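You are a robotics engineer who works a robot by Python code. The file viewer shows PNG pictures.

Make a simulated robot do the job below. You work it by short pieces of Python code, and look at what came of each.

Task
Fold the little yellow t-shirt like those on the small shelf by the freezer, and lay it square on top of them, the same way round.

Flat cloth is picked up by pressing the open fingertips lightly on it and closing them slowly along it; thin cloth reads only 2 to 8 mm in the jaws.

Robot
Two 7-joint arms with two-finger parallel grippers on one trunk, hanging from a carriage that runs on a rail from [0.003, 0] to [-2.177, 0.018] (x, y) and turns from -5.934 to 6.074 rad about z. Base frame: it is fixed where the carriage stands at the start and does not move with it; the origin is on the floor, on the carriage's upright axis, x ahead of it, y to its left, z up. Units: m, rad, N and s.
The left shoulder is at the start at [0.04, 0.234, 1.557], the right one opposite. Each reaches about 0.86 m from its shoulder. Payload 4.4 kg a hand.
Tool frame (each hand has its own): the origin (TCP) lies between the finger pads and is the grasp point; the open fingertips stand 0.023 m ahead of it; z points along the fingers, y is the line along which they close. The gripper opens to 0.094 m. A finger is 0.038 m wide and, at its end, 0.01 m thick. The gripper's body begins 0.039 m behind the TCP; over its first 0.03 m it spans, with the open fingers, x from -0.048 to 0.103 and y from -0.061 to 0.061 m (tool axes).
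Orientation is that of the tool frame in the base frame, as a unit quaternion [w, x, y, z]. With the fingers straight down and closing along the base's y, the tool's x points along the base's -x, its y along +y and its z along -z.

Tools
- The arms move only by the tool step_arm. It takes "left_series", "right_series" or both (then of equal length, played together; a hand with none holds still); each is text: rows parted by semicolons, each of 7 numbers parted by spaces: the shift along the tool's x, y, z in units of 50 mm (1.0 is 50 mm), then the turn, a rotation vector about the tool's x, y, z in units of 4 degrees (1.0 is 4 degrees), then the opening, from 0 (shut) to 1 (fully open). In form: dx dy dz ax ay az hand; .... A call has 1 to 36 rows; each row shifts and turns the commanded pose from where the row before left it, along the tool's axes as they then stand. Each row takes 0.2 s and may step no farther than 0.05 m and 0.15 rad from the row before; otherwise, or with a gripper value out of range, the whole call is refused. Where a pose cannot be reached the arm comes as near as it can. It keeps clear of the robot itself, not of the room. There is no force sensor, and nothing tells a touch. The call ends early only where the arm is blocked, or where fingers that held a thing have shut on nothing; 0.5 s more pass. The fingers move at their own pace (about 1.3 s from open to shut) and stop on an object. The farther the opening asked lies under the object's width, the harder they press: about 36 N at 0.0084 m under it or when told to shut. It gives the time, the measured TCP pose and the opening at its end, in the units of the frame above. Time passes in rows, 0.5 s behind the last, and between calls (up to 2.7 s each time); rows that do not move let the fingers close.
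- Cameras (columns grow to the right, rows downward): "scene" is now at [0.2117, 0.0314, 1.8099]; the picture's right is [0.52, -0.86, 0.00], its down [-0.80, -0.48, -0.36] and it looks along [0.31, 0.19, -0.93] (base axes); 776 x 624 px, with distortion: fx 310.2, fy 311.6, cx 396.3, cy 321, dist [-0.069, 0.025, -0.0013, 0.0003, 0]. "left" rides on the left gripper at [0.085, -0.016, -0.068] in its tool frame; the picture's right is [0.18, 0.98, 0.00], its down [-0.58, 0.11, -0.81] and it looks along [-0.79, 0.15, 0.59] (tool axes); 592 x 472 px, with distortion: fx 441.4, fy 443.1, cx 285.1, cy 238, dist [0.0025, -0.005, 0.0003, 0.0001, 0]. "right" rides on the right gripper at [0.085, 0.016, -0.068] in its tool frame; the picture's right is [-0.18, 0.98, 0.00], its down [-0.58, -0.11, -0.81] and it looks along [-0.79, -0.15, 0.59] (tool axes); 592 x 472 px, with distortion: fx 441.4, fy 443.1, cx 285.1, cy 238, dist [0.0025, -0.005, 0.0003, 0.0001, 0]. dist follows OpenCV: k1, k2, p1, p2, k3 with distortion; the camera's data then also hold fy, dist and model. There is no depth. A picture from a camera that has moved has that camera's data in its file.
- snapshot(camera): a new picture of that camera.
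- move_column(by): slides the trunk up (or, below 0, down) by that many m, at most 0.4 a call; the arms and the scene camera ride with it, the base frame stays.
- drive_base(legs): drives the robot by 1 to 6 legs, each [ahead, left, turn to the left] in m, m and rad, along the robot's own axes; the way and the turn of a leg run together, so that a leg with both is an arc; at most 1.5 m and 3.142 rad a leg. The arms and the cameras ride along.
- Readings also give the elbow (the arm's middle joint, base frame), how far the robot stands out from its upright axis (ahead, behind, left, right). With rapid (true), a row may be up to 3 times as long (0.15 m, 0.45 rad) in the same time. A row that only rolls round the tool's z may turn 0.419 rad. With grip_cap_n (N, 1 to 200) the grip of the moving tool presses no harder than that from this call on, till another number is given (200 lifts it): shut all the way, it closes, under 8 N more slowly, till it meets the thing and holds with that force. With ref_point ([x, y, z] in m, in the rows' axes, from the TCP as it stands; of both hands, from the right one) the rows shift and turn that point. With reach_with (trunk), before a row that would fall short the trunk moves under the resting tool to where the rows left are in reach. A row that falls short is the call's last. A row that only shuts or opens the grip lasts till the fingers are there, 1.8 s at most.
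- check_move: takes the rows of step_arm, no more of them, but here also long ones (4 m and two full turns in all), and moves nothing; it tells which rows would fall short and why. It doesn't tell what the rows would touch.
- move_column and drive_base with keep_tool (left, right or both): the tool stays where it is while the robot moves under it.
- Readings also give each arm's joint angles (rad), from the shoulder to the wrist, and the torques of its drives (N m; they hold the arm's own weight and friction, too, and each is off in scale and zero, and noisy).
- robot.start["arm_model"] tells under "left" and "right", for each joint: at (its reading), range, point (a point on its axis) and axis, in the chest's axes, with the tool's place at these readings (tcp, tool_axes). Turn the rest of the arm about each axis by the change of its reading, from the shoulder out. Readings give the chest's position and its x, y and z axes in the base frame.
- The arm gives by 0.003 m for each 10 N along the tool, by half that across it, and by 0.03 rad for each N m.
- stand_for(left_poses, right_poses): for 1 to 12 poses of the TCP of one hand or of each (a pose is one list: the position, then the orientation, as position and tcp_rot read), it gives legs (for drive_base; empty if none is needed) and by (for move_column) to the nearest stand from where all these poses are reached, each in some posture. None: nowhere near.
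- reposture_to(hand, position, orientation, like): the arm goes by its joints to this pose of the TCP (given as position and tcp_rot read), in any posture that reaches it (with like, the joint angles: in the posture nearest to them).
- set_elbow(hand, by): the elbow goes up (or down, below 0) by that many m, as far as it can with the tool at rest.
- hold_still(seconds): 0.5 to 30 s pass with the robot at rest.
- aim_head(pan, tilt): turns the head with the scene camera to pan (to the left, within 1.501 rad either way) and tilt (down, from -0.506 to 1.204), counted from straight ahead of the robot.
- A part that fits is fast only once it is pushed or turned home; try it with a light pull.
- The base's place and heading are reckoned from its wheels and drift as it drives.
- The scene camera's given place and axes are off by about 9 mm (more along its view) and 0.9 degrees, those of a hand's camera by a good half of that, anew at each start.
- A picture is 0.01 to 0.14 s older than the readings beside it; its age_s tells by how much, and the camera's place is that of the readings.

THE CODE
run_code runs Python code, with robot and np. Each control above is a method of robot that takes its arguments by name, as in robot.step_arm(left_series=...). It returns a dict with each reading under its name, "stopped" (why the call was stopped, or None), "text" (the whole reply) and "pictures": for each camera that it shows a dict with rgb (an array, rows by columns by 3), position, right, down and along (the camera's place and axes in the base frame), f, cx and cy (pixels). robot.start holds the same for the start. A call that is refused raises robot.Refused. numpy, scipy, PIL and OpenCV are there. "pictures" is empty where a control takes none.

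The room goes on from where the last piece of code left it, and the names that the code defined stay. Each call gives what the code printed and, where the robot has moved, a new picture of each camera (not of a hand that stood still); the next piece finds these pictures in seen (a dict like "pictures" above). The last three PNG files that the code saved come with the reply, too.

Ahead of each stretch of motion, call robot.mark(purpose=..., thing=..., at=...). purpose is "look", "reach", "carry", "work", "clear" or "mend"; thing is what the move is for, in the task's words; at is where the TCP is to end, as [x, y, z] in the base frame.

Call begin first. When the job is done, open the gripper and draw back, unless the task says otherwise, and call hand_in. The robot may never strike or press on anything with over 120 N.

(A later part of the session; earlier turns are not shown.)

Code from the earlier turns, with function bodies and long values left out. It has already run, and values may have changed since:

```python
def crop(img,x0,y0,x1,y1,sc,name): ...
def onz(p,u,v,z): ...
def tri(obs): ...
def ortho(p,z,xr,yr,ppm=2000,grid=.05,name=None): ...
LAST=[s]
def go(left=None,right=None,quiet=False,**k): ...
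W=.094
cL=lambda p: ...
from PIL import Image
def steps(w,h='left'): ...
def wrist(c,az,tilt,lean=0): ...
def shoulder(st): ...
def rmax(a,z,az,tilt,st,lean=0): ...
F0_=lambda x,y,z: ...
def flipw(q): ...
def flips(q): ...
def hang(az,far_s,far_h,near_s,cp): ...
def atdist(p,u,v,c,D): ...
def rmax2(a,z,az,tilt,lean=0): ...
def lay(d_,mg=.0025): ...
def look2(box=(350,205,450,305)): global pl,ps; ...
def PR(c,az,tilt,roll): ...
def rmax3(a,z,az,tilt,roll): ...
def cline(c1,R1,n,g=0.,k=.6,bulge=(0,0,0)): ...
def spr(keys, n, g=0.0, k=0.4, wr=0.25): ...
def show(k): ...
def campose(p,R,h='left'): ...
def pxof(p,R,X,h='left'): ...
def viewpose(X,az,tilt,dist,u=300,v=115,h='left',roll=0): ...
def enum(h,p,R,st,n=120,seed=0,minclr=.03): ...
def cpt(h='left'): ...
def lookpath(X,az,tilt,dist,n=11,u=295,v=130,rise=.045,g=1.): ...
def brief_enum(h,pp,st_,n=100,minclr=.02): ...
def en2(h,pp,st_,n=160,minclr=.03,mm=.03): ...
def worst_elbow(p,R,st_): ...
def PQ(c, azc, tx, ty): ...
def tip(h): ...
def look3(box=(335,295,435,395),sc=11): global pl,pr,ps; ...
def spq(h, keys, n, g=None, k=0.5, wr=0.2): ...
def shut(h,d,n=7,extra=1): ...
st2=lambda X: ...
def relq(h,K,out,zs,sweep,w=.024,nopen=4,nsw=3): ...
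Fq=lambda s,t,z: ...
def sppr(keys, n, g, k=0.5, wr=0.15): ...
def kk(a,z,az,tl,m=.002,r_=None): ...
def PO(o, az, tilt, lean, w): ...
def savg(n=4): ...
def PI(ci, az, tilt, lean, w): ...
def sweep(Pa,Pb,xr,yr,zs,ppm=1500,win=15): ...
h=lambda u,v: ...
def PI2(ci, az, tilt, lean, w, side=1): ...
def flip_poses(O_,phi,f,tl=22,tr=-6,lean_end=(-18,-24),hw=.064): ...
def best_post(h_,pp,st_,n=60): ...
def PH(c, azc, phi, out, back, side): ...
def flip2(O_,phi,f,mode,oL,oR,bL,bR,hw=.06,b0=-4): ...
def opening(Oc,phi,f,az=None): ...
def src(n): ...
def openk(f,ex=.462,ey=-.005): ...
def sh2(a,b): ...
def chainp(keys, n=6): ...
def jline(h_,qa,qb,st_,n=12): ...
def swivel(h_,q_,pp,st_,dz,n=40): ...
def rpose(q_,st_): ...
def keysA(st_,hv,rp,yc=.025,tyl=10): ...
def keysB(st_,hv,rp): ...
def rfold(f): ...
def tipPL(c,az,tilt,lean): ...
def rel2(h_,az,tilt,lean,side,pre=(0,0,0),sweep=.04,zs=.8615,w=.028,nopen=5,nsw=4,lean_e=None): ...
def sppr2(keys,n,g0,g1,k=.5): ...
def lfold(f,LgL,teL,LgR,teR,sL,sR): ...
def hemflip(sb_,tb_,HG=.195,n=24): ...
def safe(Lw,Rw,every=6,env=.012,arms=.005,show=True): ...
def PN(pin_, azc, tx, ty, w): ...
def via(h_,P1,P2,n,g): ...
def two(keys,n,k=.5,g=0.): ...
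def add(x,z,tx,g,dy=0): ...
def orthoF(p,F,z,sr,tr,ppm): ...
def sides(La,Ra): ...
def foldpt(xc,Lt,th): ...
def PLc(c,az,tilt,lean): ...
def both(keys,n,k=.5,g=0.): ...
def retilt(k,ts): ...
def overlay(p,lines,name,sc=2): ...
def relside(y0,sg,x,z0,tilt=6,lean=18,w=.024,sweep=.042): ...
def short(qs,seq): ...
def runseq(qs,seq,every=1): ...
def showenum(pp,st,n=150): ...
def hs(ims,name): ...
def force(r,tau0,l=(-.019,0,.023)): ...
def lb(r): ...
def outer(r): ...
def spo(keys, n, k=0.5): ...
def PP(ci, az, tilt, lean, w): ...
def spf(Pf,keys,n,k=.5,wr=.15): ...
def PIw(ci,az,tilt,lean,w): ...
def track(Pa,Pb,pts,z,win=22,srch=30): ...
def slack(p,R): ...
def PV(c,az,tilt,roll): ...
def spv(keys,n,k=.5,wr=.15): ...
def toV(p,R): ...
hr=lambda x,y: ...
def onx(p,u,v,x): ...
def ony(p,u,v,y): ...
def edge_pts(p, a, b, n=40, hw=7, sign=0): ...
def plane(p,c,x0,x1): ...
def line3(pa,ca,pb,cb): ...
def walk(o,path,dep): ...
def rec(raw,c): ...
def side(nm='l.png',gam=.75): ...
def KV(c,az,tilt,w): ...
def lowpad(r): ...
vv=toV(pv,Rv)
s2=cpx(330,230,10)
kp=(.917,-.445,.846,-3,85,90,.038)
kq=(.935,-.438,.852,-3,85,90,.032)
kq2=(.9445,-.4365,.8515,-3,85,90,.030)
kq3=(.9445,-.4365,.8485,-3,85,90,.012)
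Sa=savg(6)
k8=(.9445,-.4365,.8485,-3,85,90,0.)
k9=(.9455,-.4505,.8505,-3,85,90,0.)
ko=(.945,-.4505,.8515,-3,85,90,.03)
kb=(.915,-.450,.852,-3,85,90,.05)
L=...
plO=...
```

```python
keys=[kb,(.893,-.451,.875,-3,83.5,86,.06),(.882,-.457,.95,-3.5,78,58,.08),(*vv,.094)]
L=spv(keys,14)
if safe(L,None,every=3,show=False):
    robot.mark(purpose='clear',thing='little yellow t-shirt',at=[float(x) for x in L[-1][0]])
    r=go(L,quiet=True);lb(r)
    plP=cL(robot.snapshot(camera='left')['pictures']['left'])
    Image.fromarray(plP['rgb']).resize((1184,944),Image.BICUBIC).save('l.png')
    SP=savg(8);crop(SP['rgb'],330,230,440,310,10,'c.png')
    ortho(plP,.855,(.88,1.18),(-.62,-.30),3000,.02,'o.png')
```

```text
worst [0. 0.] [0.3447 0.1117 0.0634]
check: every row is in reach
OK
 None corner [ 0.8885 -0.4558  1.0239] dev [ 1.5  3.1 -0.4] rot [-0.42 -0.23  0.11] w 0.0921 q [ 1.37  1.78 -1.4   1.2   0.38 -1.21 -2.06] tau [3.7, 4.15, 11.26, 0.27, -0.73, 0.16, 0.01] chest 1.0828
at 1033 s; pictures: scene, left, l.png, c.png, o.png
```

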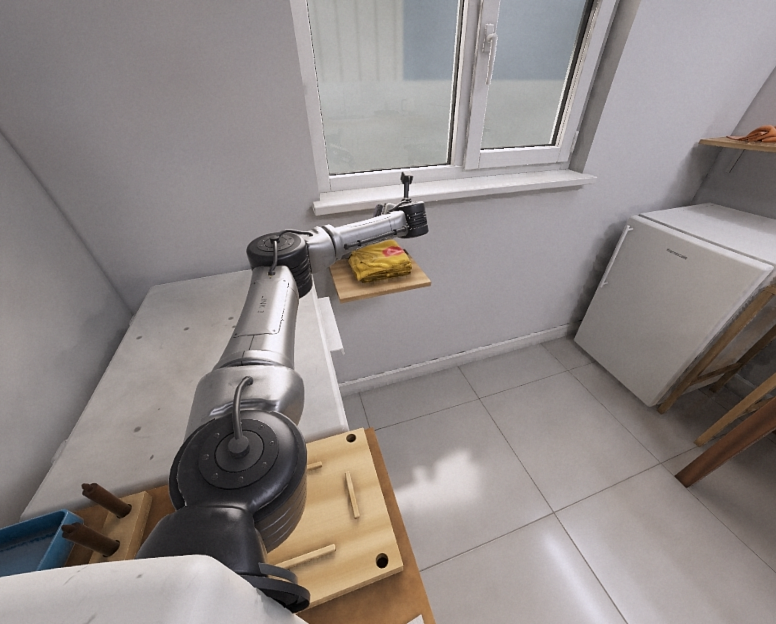

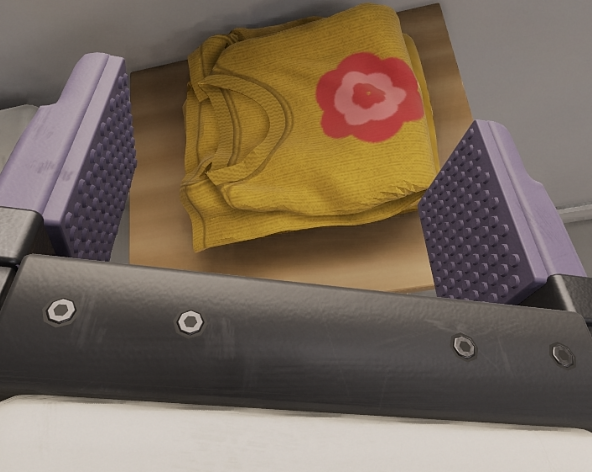

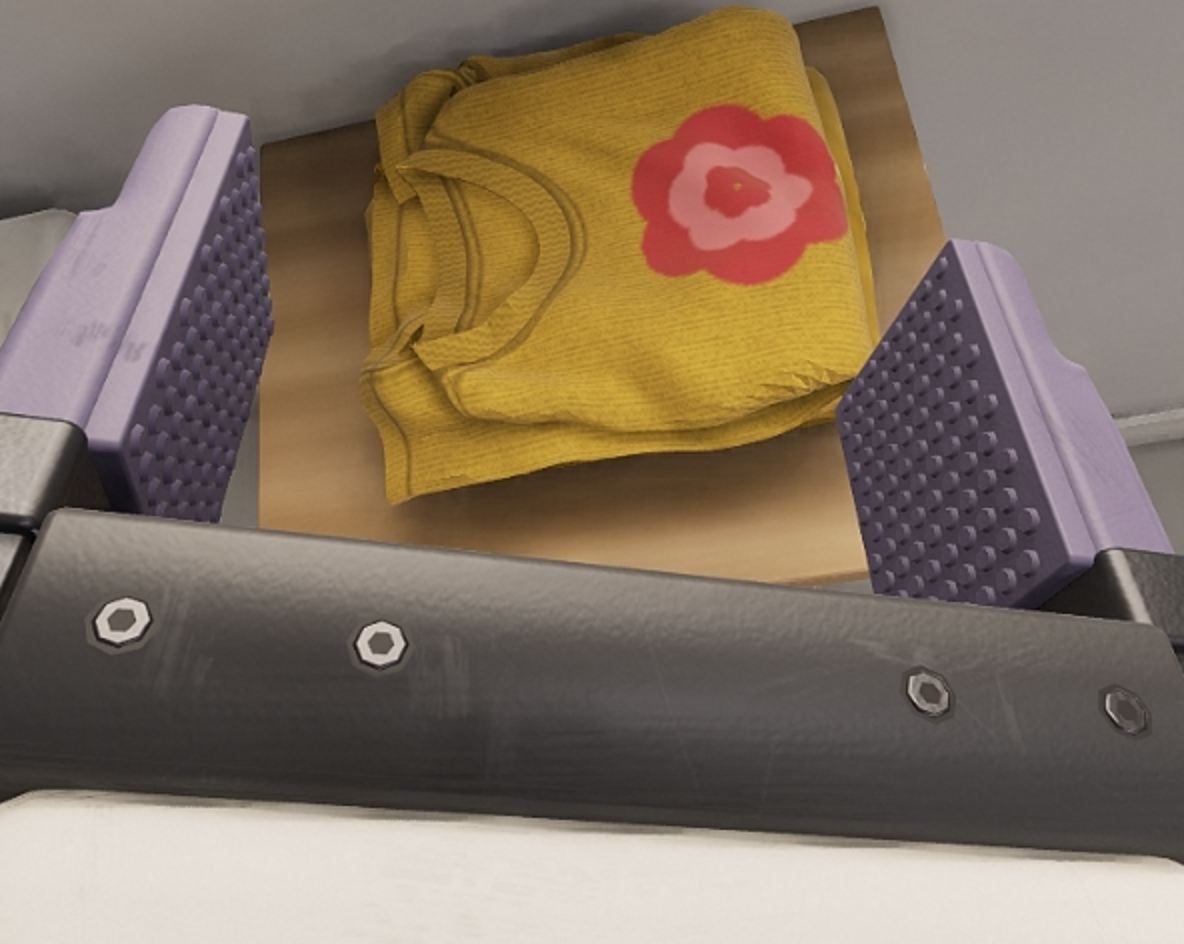

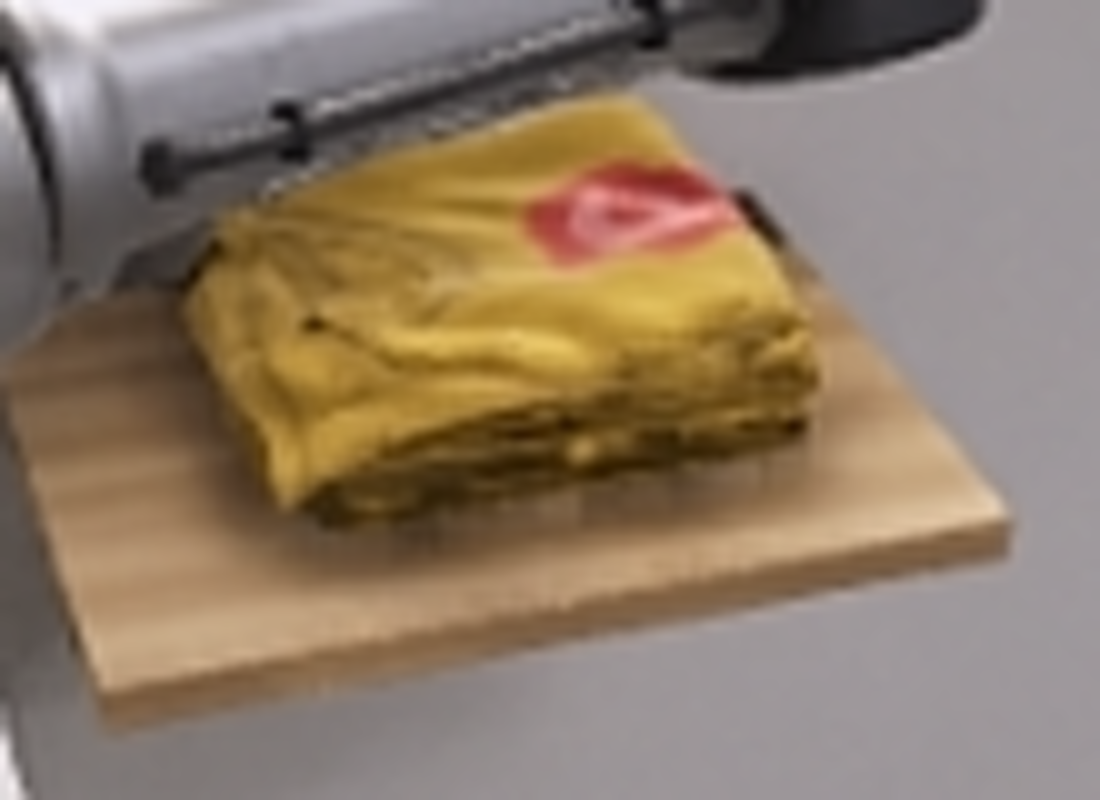

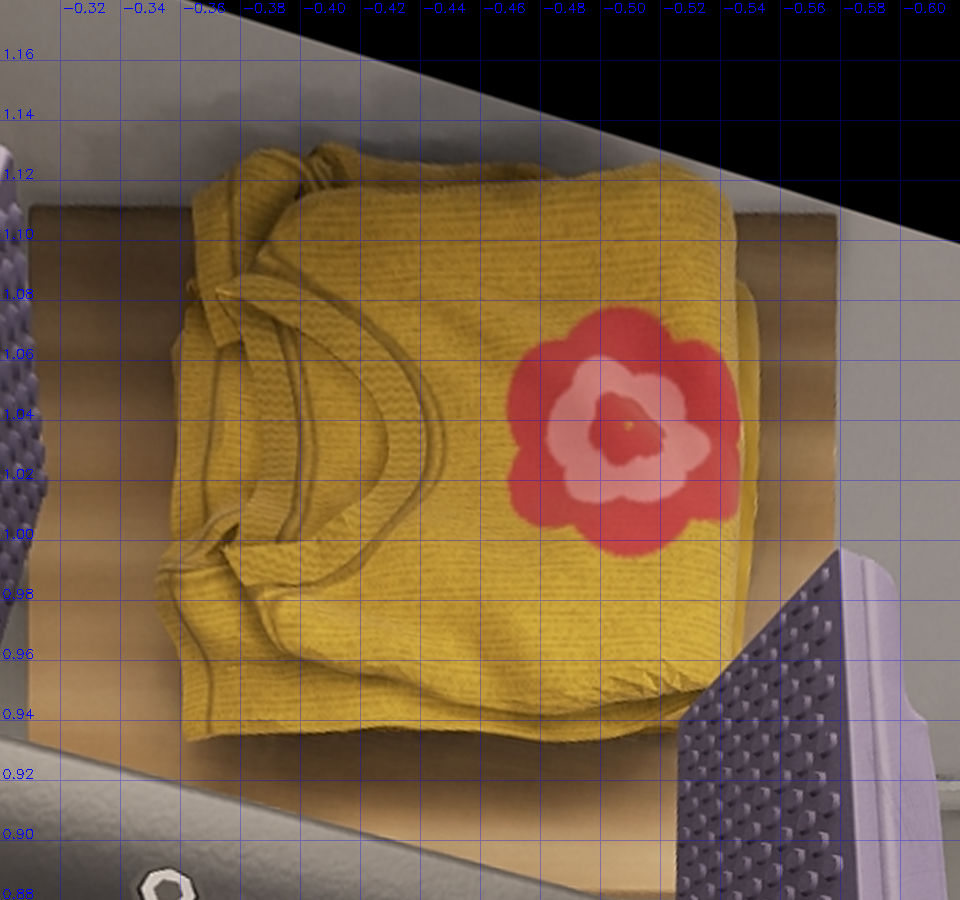

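```python
X,e=tri([(plP,*h(395,502)),(SP,*s2(287,508)),(plO,*hr(440,622))]);print('corner',X.round(4),np.round(e,4))
X,e=tri([(plP,*h(737,186)),(SP,*s2(618,215))]);print('flower',X.round(4))
nk=[onz(plP,*h(*a),.861) for a in ((412,343),(397,168))];d=nk[1]-nk[0];print('neck pts',np.round(nk,4),'heading',90+np.degrees(np.arctan2(d[1],d[0])))
fo=[onz(plP,*h(*a),.852) for a in ((872,345),(797,40))];d=fo[1]-fo[0];print('packet fold',np.round(fo,4),90+np.degrees(np.arctan2(d[1],d[0])))
fo=[onz(plP,*h(*a),.832) for a in ((879,333),(833,92))];d=fo[1]-fo[0];print('pile fold',np.round(fo,4),90+np.degrees(np.arctan2(d[1],d[0])))
Image.fromarray(SP['rgb']).resize((1552,1248),Image.BICUBIC).save('s.png')
Image.fromarray(robot.start['pictures']['scene']['rgb']).resize((1552,1248),Image.BICUBIC).save('s0.png')
pr=robot.snapshot(camera='right')['pictures']['right'];Image.fromarray(pr['rgb']).save('r.png')
print(LAST[0]['text'][:900])
```

```text
corner [ 0.9461 -0.3554  0.8211] [0.0037 0.0035 0.0025]
flower [ 1.0387 -0.5084  0.8553]
neck pts [[ 0.9948 -0.3764  0.861 ]
 [ 1.0774 -0.3745  0.861 ]] heading 91.26580747589382
packet fold [[ 0.963  -0.5445  0.852 ]
 [ 1.1036 -0.5456  0.852 ]] 89.56215725695019
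pile fold [[ 0.9765 -0.5528  0.832 ]
 [ 1.0907 -0.5593  0.832 ]] 86.72485015281255
time_s: 1033.4
left_position: [0.8715, -0.4616, 1.0477]
left_tcp_rot: [-0.09, 0.788, -0.179, 0.583]
left_gripper_width: 0.0921
left_joint angles: [1.368, 1.778, -1.395, 1.204, 0.377, -1.208, -2.065]
left_joint torques: [3.7, 4.15, 11.26, 0.27, -0.73, 0.16, 0.01]
left_elbow: [0.588, -0.151, 1.098]
right_position: [-0.3098, -0.4356, 0.8961]
right_tcp_rot: [-0.124, -0.693, 0.699, -0.126]
right_gripper_width: 0.0428
right_joint angles: [1.34, 0.853, -1.391, 2.086, 1.152, -1.442, -2.169]
right_joint torques: [18.81, 3.38, 6.94, 0.62, -0.83, 0.1, 0.18]
right_elbow: [-0.558, -0.166, 1.027]
left joints allow a turn about the tool's z of: [1.047, -5.236]
trunk travel left (down, up): [-0.22, 0.55]
robot x, y, heading: [0.0025, -0.0009, -1.83]
stands out: [0.58, 0.09, 0.99, 0.57]
chest position: [0.0001, 0.0001, 1.0828]
chest axes: [[-0.2559, -0.9667, -0.0001], [0.9667, -0.2559, 0.0], [-0.0001, -0
at 1033 s; pictures: s.png, s0.png, r.png
```

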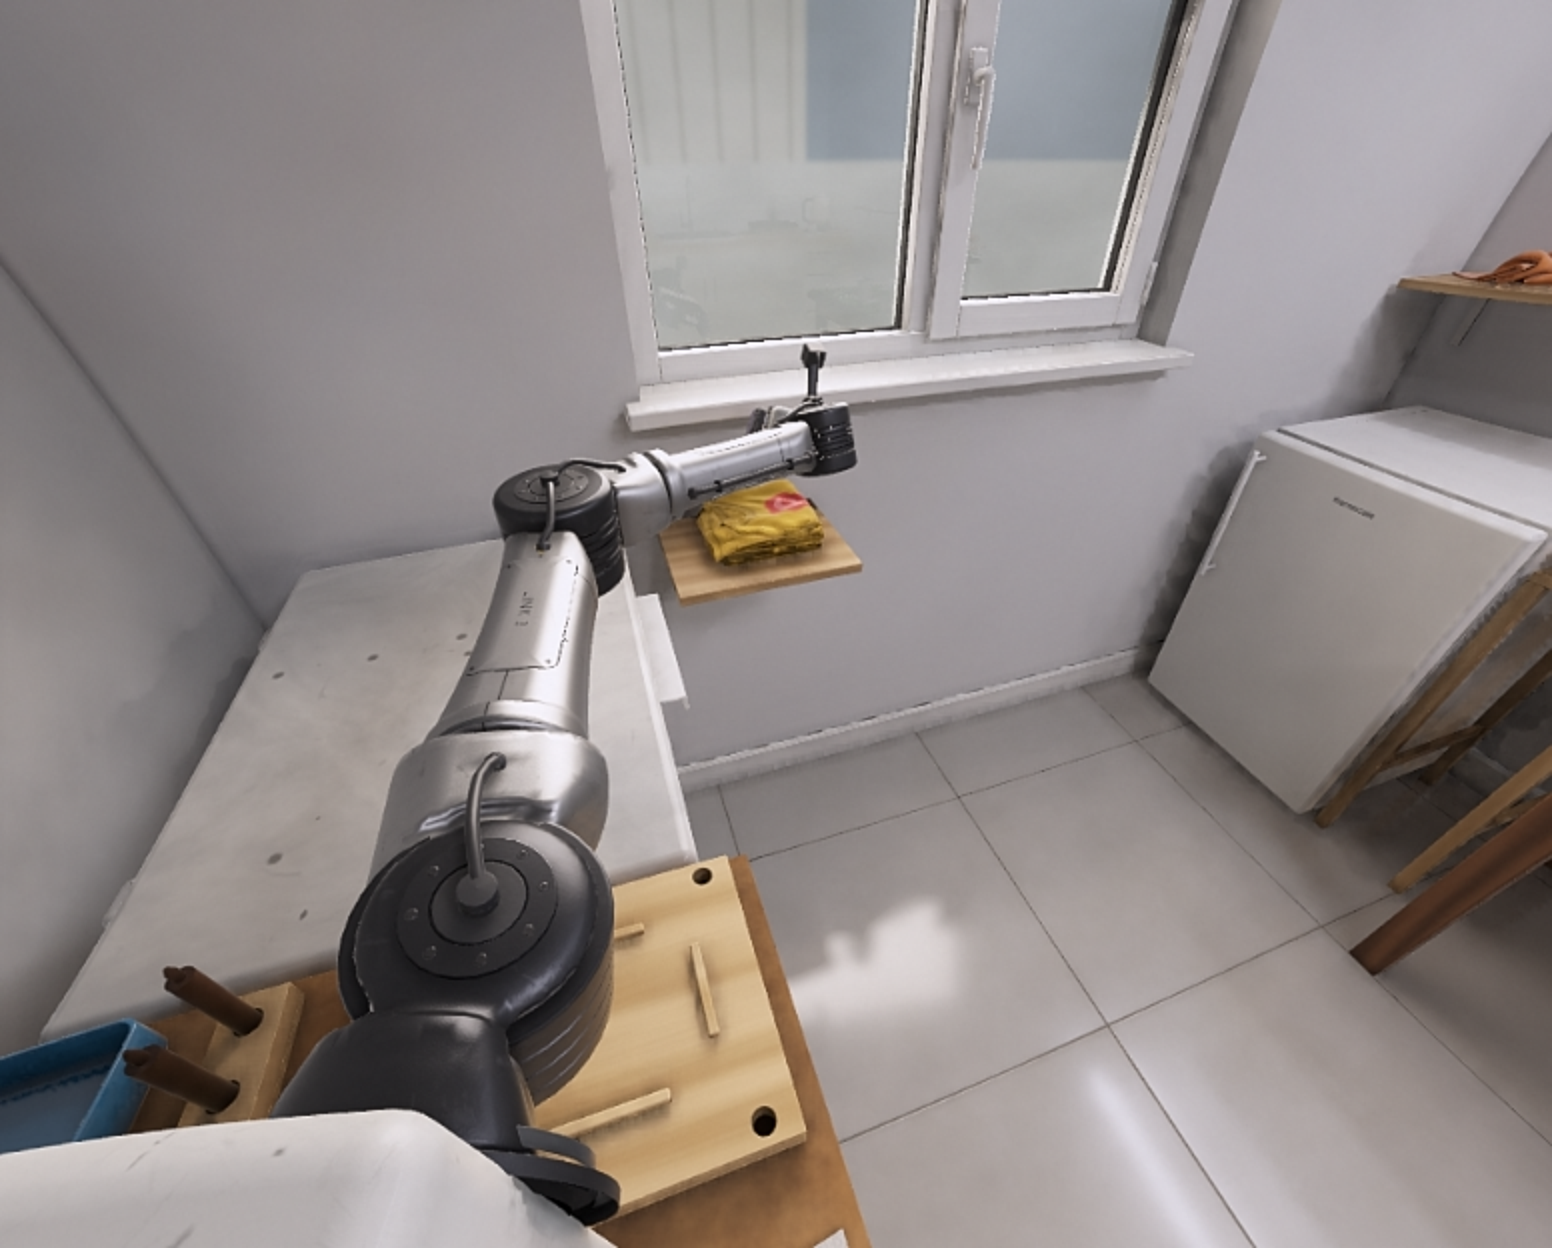

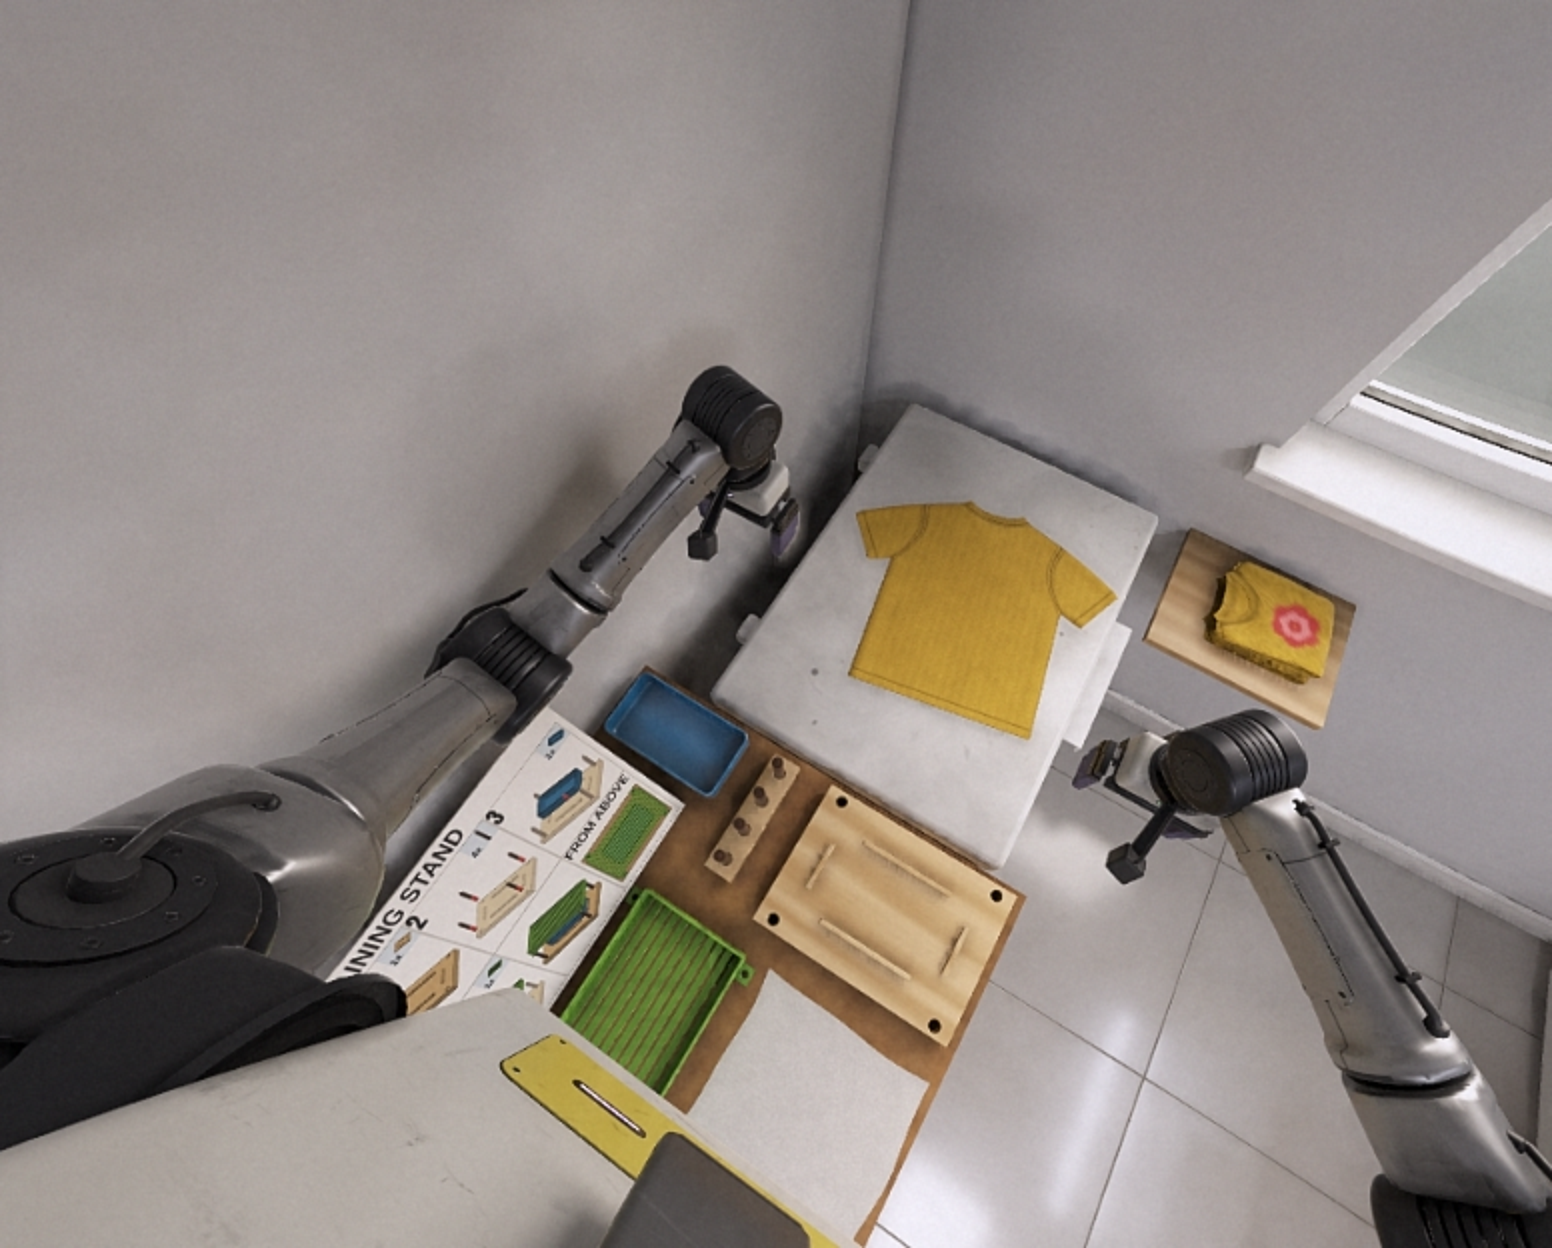

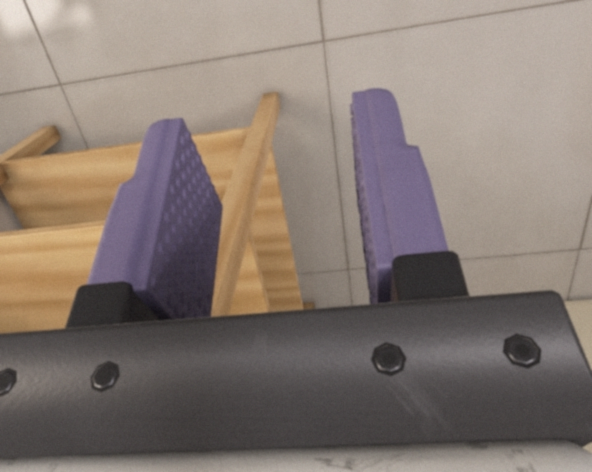

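Request:
hand_in()

```text
Handed in.
```

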